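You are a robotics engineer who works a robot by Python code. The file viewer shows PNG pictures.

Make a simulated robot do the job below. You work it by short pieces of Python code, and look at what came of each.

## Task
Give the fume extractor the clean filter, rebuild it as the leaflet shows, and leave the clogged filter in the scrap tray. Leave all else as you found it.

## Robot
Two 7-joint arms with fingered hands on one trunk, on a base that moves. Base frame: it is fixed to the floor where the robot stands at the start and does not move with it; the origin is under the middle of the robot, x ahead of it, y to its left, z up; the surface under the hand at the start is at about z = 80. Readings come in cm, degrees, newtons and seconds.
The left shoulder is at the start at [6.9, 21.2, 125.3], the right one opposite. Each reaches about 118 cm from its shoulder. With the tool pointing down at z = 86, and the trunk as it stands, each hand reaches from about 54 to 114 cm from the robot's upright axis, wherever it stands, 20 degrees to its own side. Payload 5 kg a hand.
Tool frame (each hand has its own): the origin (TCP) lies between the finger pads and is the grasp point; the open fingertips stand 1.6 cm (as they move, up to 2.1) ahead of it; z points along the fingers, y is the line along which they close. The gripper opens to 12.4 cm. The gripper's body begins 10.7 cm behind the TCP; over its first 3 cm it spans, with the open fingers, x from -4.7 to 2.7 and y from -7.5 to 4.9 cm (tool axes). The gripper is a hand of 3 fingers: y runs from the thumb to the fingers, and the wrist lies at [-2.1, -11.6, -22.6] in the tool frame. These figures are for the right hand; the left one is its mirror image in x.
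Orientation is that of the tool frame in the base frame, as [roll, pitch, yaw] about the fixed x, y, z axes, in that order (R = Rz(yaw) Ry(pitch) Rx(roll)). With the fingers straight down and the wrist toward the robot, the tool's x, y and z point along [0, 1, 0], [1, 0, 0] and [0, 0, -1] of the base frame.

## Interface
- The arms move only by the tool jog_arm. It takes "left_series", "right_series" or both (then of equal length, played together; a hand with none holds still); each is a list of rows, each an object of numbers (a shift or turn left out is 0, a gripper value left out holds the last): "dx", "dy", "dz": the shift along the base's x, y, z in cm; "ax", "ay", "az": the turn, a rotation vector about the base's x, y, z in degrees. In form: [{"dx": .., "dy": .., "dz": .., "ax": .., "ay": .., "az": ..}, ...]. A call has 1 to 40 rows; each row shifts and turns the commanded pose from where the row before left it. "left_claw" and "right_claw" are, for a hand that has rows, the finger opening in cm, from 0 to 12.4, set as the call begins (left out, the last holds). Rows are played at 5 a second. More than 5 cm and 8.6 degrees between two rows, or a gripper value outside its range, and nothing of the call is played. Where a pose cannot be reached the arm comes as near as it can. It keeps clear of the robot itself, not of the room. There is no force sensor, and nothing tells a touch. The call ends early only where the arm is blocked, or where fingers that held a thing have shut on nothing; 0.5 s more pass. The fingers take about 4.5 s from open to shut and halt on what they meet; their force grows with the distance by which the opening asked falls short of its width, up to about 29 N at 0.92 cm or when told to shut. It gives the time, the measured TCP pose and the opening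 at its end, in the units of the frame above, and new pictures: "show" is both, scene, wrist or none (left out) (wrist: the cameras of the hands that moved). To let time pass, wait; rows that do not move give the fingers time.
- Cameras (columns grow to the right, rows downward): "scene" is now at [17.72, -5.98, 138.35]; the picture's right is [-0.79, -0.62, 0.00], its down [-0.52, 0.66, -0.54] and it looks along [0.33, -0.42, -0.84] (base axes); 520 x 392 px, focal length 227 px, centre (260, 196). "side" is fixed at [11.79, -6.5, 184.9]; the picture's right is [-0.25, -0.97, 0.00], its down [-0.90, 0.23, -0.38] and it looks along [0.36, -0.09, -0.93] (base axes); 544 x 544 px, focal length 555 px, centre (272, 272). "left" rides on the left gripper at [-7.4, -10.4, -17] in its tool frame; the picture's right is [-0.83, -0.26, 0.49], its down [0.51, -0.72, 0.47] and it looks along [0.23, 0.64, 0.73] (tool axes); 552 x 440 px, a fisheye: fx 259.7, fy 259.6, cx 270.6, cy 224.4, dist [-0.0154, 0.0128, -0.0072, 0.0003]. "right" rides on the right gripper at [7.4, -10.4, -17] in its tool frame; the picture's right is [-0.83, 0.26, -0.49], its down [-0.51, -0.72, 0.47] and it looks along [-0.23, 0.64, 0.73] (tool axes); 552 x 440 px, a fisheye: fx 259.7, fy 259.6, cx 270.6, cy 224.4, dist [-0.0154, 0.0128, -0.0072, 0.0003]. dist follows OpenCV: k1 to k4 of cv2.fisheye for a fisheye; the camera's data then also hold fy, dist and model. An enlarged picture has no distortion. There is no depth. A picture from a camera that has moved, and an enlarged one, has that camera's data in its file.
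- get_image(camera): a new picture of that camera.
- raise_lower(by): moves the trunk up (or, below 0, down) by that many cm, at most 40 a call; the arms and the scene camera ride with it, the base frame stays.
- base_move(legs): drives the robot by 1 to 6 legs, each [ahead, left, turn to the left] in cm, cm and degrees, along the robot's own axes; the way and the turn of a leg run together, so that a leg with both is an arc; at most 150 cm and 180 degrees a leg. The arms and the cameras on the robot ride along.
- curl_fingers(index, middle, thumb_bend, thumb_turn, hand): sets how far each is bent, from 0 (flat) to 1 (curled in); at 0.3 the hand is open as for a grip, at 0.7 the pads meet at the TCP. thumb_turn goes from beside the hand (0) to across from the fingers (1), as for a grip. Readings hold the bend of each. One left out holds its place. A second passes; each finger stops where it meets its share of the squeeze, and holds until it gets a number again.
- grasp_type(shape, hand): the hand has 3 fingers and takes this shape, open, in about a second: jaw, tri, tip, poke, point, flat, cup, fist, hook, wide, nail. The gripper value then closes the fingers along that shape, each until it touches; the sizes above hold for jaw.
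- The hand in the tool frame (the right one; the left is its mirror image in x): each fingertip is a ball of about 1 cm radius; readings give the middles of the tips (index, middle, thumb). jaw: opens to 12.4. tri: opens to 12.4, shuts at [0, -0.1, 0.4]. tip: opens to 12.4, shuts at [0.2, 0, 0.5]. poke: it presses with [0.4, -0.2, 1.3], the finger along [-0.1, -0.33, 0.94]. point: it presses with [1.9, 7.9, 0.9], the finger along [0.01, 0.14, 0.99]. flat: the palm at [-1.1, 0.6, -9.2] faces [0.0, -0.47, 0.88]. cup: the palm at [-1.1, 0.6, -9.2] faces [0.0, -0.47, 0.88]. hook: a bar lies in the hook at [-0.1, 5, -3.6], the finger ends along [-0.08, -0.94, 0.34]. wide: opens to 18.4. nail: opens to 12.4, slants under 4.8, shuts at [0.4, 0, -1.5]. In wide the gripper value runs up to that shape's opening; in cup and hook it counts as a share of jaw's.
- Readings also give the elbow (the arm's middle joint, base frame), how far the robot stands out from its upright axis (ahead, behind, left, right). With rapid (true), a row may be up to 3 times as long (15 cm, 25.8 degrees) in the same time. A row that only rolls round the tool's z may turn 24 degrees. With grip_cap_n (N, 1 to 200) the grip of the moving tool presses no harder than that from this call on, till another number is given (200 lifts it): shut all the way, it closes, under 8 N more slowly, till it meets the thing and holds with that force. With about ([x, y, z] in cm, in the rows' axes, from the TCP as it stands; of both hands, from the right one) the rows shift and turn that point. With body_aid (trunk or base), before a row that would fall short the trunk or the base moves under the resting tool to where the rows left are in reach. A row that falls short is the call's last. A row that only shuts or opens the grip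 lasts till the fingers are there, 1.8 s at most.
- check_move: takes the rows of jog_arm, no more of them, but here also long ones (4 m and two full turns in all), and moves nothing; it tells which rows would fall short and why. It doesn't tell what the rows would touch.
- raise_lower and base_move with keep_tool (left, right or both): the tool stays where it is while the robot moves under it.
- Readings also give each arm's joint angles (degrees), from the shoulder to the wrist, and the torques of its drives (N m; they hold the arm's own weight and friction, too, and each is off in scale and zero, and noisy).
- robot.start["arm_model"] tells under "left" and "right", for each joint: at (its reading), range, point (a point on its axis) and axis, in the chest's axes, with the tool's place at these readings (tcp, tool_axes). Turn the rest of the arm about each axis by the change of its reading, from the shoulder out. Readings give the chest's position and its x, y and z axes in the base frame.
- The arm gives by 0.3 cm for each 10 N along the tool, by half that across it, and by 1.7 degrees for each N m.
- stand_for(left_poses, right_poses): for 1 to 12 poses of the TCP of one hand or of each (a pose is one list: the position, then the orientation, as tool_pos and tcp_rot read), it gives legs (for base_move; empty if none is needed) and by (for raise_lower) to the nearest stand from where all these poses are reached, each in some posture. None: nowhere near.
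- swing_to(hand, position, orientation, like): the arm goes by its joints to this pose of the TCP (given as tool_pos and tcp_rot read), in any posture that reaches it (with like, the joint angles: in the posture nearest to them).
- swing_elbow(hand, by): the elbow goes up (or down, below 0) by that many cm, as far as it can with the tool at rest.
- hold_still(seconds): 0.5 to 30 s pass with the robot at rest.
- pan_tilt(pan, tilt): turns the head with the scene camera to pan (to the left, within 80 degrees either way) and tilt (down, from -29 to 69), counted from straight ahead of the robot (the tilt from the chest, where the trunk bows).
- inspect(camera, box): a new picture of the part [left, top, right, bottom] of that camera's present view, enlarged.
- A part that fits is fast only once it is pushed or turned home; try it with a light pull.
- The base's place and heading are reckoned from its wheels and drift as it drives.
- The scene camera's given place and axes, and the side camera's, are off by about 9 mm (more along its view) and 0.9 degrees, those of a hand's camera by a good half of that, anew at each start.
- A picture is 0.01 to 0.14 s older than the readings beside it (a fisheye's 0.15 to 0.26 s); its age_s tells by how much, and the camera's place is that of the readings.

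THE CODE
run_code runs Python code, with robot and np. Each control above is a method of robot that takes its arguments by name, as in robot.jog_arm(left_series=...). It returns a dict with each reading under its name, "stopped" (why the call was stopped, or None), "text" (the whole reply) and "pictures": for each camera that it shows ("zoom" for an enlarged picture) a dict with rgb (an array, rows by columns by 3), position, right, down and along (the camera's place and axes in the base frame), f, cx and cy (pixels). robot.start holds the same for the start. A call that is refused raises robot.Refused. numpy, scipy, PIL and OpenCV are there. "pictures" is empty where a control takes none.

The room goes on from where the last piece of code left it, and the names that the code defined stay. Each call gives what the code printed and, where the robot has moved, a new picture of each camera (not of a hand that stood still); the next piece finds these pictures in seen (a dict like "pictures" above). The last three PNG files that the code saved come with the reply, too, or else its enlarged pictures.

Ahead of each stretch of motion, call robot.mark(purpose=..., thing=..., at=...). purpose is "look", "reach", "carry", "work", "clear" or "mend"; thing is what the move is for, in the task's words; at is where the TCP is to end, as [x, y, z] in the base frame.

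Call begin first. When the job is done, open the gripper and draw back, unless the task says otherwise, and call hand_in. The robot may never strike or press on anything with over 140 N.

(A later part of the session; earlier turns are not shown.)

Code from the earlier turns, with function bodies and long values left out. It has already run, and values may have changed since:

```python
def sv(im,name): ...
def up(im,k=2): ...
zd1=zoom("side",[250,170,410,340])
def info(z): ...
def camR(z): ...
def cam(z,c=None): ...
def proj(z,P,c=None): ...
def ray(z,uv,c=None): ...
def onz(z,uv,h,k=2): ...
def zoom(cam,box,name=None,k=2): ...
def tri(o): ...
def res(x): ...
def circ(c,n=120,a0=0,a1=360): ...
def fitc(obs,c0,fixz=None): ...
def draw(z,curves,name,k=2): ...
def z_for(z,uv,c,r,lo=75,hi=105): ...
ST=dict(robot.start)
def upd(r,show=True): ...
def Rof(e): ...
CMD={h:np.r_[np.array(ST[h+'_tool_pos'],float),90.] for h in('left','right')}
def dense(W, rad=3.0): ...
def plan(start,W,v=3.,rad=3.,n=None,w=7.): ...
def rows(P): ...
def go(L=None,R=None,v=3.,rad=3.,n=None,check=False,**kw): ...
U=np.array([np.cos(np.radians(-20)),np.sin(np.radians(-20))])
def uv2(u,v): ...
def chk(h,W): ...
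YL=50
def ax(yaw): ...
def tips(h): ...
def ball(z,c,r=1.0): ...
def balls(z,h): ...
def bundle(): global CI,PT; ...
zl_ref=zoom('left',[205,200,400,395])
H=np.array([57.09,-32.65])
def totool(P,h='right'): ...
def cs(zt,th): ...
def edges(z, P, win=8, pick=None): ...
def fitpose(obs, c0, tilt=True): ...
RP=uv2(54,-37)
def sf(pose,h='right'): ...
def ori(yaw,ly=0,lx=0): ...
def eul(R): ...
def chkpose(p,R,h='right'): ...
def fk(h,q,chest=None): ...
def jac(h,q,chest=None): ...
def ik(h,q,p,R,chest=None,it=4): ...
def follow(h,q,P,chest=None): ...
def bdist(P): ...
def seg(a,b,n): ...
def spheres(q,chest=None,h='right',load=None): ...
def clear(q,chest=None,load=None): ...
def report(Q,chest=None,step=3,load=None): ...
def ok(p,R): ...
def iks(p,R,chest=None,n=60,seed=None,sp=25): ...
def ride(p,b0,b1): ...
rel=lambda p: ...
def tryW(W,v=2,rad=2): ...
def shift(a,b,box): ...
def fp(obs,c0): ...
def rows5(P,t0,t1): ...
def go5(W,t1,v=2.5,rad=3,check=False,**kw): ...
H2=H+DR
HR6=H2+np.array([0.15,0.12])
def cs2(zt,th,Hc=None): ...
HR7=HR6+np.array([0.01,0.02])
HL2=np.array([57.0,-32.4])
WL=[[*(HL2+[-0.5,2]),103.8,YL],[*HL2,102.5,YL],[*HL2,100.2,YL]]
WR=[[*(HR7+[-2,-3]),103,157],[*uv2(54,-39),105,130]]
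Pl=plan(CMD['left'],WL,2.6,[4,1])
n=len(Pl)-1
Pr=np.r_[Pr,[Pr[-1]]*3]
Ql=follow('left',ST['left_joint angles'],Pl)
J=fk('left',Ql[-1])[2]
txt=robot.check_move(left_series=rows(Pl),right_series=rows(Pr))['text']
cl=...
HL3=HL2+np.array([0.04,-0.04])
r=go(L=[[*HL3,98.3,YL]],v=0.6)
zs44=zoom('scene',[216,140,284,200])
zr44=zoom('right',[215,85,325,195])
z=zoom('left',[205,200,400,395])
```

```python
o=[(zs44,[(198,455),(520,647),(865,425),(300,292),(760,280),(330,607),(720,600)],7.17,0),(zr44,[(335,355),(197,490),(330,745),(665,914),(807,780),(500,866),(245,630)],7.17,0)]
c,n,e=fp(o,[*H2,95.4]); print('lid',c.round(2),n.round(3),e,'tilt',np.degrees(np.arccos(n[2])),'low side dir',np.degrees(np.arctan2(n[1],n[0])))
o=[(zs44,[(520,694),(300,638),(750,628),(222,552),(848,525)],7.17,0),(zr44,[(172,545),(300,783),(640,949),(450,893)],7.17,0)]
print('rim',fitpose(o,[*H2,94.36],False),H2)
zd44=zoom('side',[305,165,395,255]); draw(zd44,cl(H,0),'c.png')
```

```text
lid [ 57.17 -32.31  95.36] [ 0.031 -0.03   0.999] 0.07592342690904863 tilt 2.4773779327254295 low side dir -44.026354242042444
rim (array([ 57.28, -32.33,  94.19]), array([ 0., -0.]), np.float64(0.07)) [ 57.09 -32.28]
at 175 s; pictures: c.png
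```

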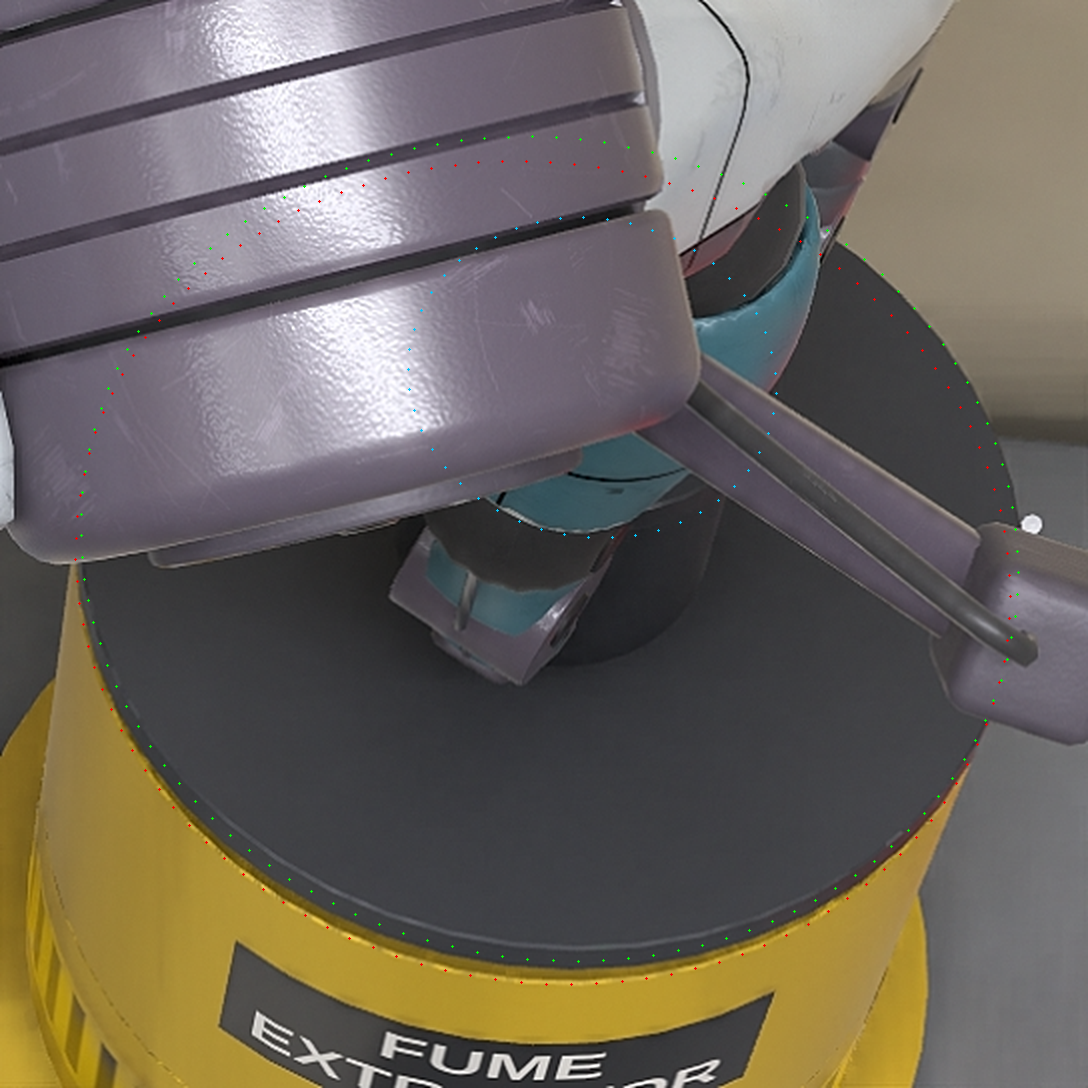

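```python
HL4=HL3+0.25*np.array([np.cos(np.radians(-42)),np.sin(np.radians(-42))])
robot.mark(purpose="work",thing="lid of the fume extractor",at=[*HL4,98.3])
d=HL4-HL3
r=upd(robot.jog_arm(left_series=[{'dz':0.45},{'dx':float(d[0]),'dy':float(d[1]),'dz':0.05},{},{'dz':-0.25},{'dz':-0.25}])); CMD['left'][:2]=HL4
upd(robot.hold_still(seconds=0.5),False)
zs45=zoom('scene',[216,140,284,200]); draw(zs45,cl(H2,0),'a.png')
zr45=zoom('right',[215,85,325,195]); draw(zr45,cl(H2,0),'b.png')
```

```text
t 175.9 stopped None
  left [57.13, -32.57, 98.45] [-179.9, 0.1, 49.9] w 3.85 tips [[-0.76, 2.75, 0.47], [1.53, 2.81, 0.46], [0.03, -3.14, 0.42]] 
    q [99.4, 1.2, -79.2, 98.7, -134.8, 80.2, -126.3] tau [45.42, -5.04, 14.45, 9.24, 0.06, -0.58, 0.55] elbow [49.47, 20.21, 112.39]
  right [37.42, -55.02, 104.84] [179.8, 0.0, 130.3] w 11.82 tips [[0.88, 7.02, 0.41], [-1.6, 7.16, 0.5], [0.02, -7.18, 0.15]] 
    q [35.1, 137.3, -52.1, 120.6, 8.0, 33.9, 76.5] tau [9.57, 30.0, 13.08, -5.11, 0.98, 0.64, 0.19] elbow [0.19, -54.04, 158.43]
  chest [1.69, 1.65, 126.27] base [-3.1, 1.49, -0.4]
at 176 s; pictures: scene, side, a.png, b.png
```

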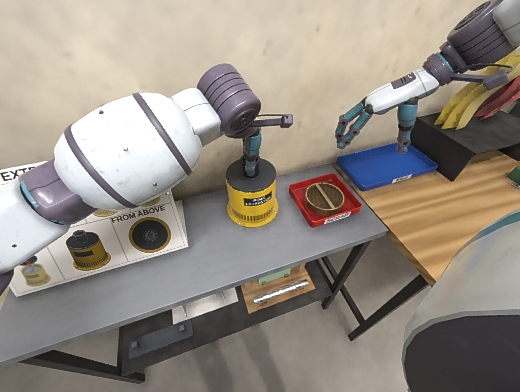

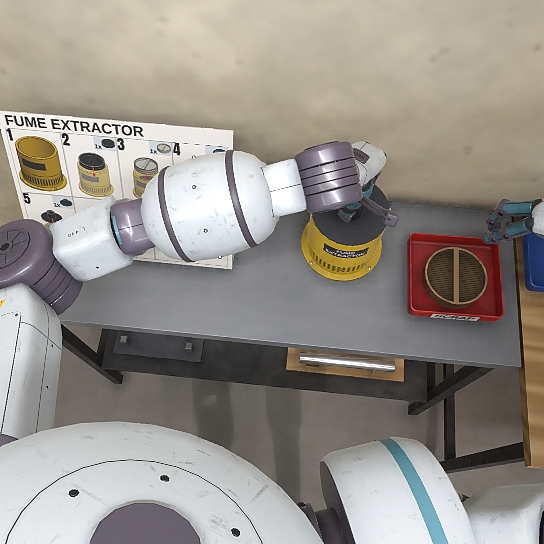

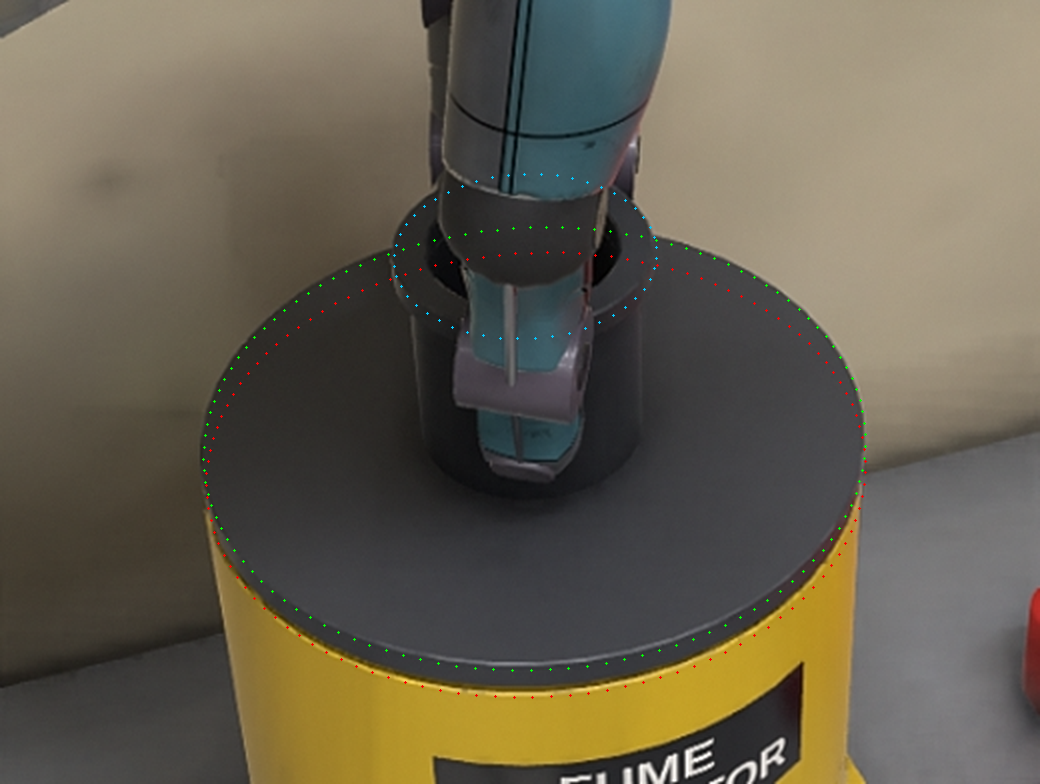

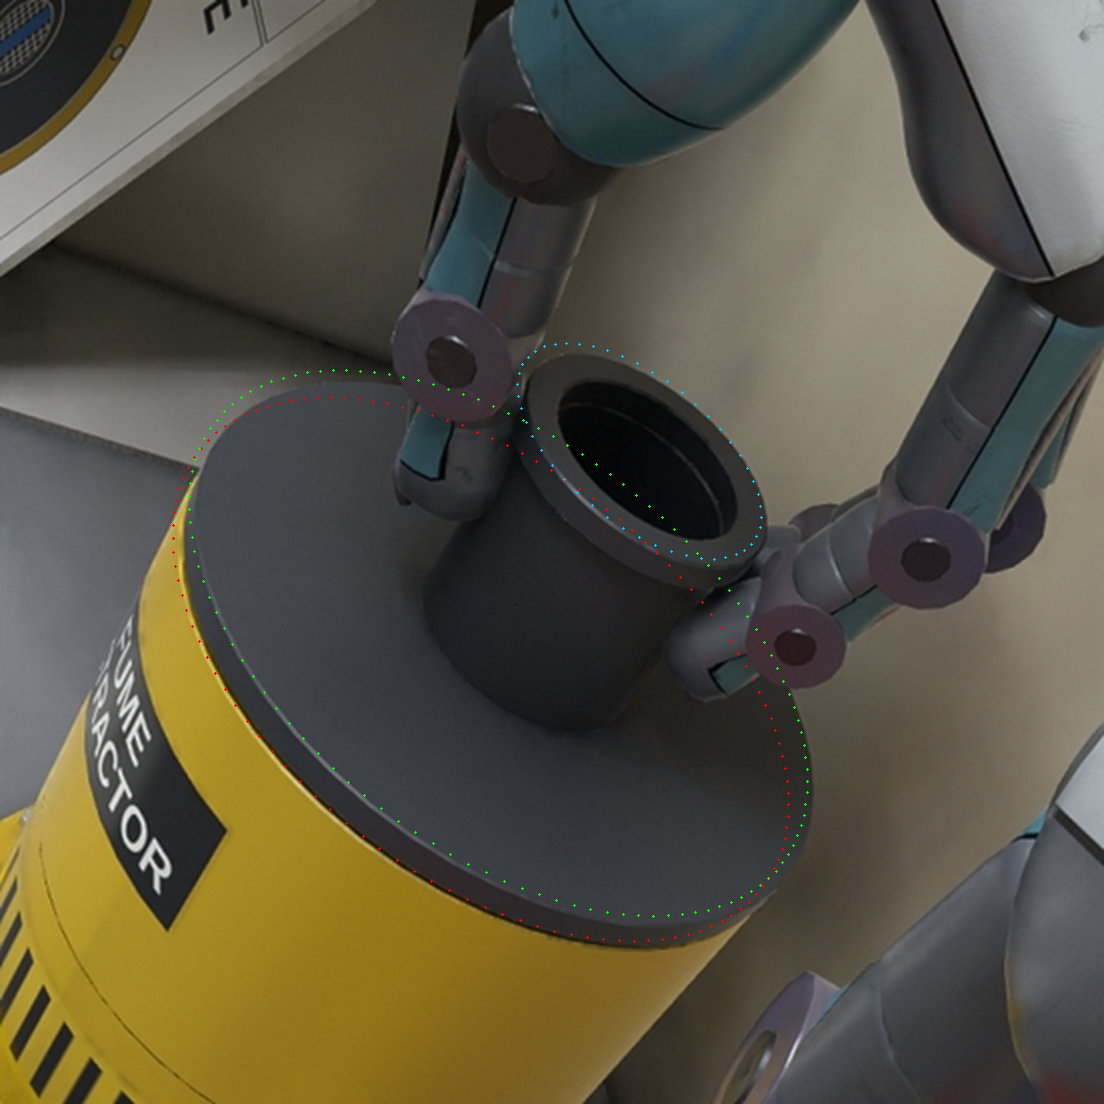

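```python
LP=uv2(50,14)
robot.mark(purpose="clear",thing="lid of the fume extractor",at=[*LP,108])
r=upd(robot.jog_arm(left_series=[{}],left_claw=7.2))
if ST['left_width']<6.6: r=upd(robot.hold_still(seconds=0.6))
zr46=zoom('right',[215,85,325,195],'b.png')
if ST['left_width']>6.5:
    r=go(L=[[*HL4,106,YL],[*LP,108,YL+5]],v=3,rad=2.5)
    zs47=zoom('scene',[216,140,284,200],'a.png')
    zd47=zoom('side',[250,170,410,340]); sv(np.hstack([zd1['rgb'],zd47['rgb']]),'c.png')
```

```text
t 177.9 stopped None
  left [57.12, -32.59, 98.25] [-179.8, 0.1, 49.9] w 7.06 tips [[-0.84, 4.47, 0.53], [1.49, 4.5, 0.48], [0.01, -4.7, 0.46]] 
    q [99.3, 1.1, -79.3, 98.7, -134.8, 80.1, -126.3] tau [48.52, -4.55, 16.42, 9.39, -0.24, -0.56, 0.49] elbow [49.46, 20.47, 112.6]
  right [37.44, -55.04, 104.82] [179.8, 0.0, 130.3] w 11.82 tips [[0.88, 7.02, 0.41], [-1.6, 7.16, 0.5], [0.02, -7.18, 0.15]] 
    q [35.1, 137.3, -52.1, 120.6, 8.0, 33.9, 76.5] tau [9.36, 30.23, 13.1, -5.19, 0.98, 0.6, 0.24] elbow [0.19, -54.04, 158.43]
  chest [1.72, 1.62, 126.26] base [-3.1, 1.49, -0.4]
t 181.6 stopped None
  left [51.59, -4.01, 107.91] [-179.7, 0.5, 54.8] w 7.1 tips [[-0.84, 4.47, 0.53], [1.49, 4.5, 0.48], [0.01, -4.7, 0.46]] 
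    q [100.2, 33.4, -66.2, 131.9, -121.2, 89.6, -124.5] tau [41.67, -1.23, 15.5, 5.26, -0.22, -0.52, 0.41] elbow [44.38, 46.22, 115.63]
  right [37.43, -55.04, 104.82] [179.8, 0.0, 130.3] w 11.82 tips [[0.88, 7.02, 0.41], [-1.6, 7.16, 0.5], [0.02, -7.18, 0.15]] 
    q [35.1, 137.2, -52.1, 120.6, 8.0, 33.9, 76.5] tau [9.24, 30.91, 13.28, -4.71, 0.9, 0.57, 0.24] elbow [0.19, -54.04, 158.43]
  chest [1.7, 1.63, 126.31] base [-3.1, 1.49, -0.4]
at 182 s; pictures: scene, left, side, b.png, a.png, c.png
```

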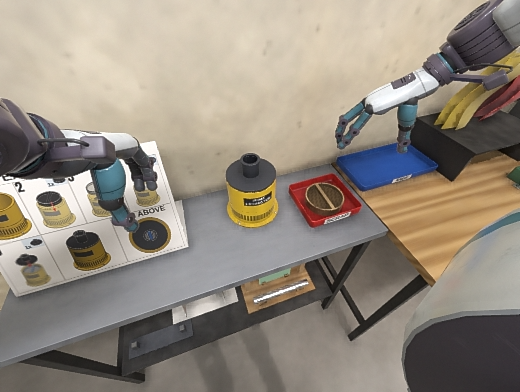

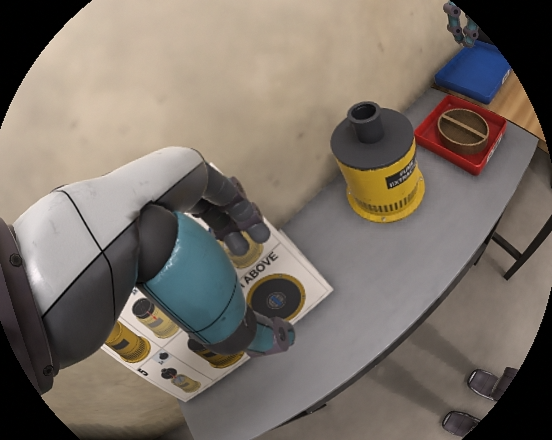

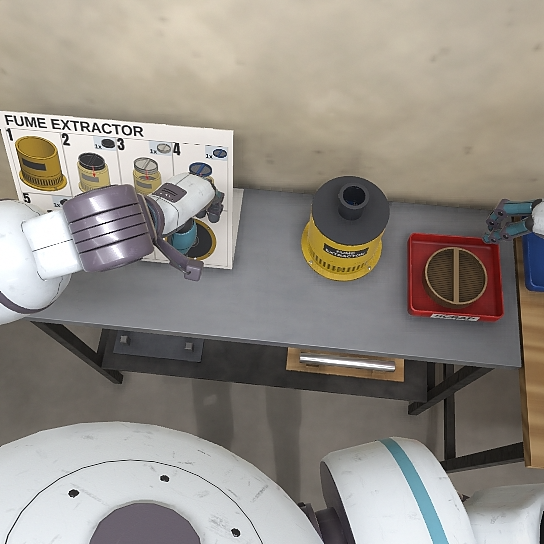

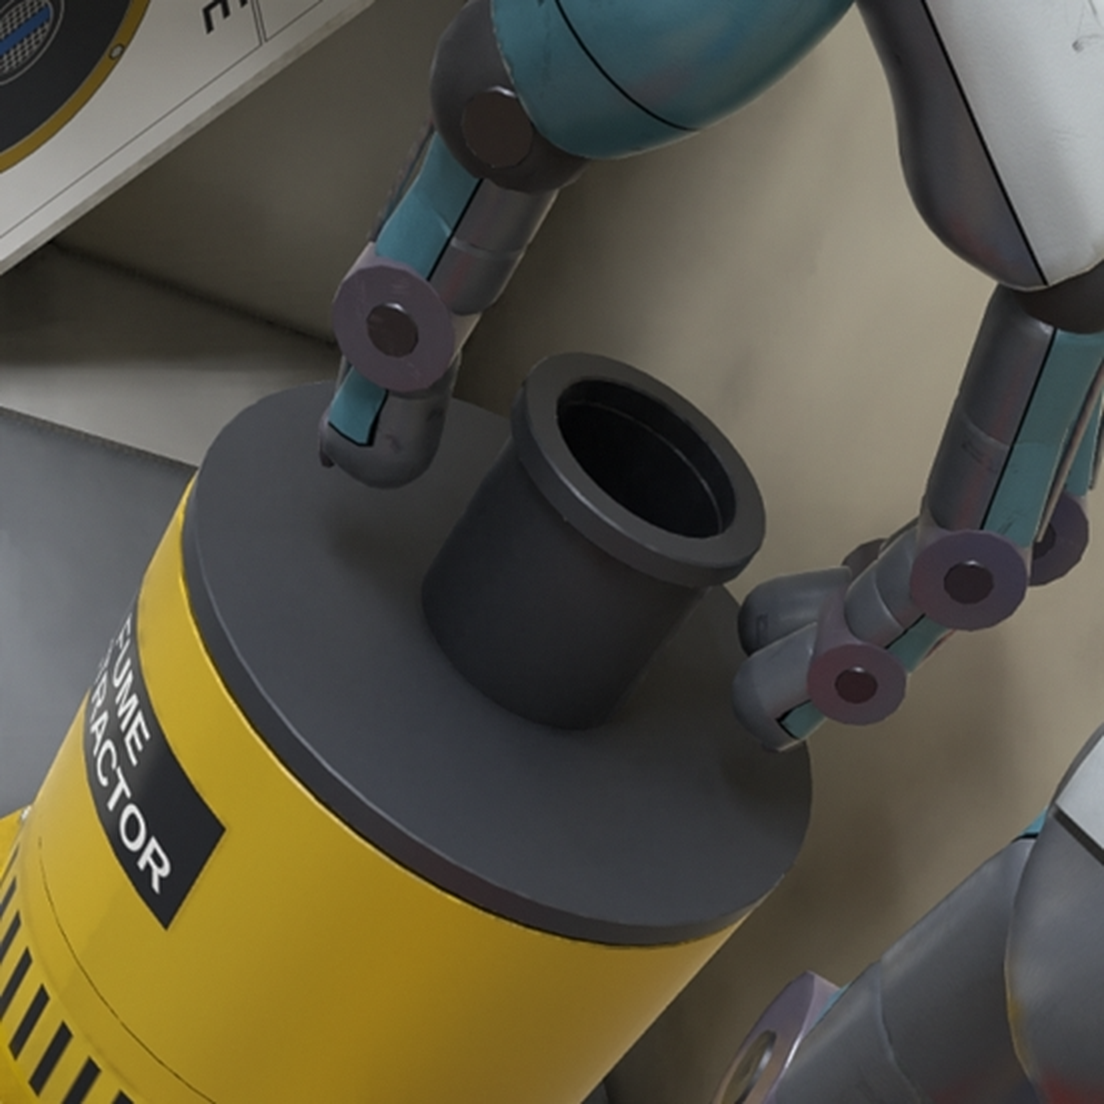

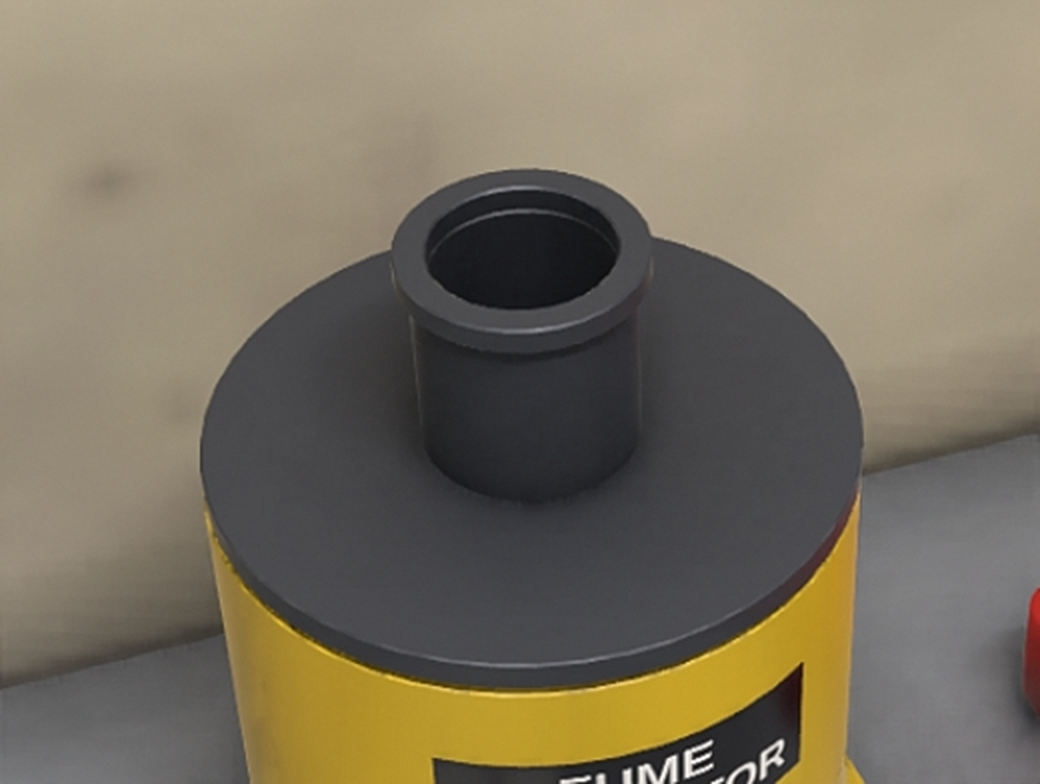

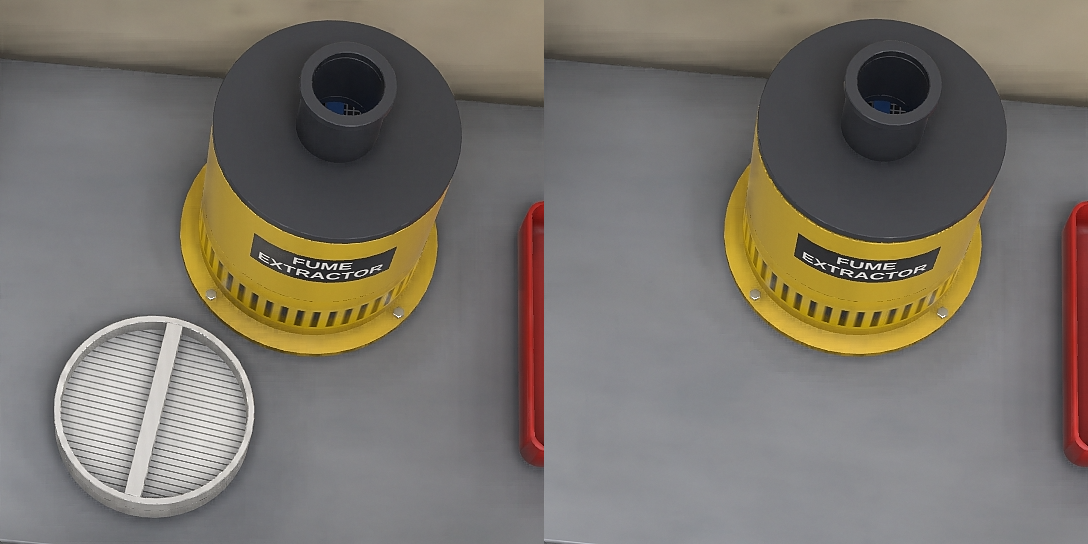

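Request:
hand_in()

```text
Handed in.
```

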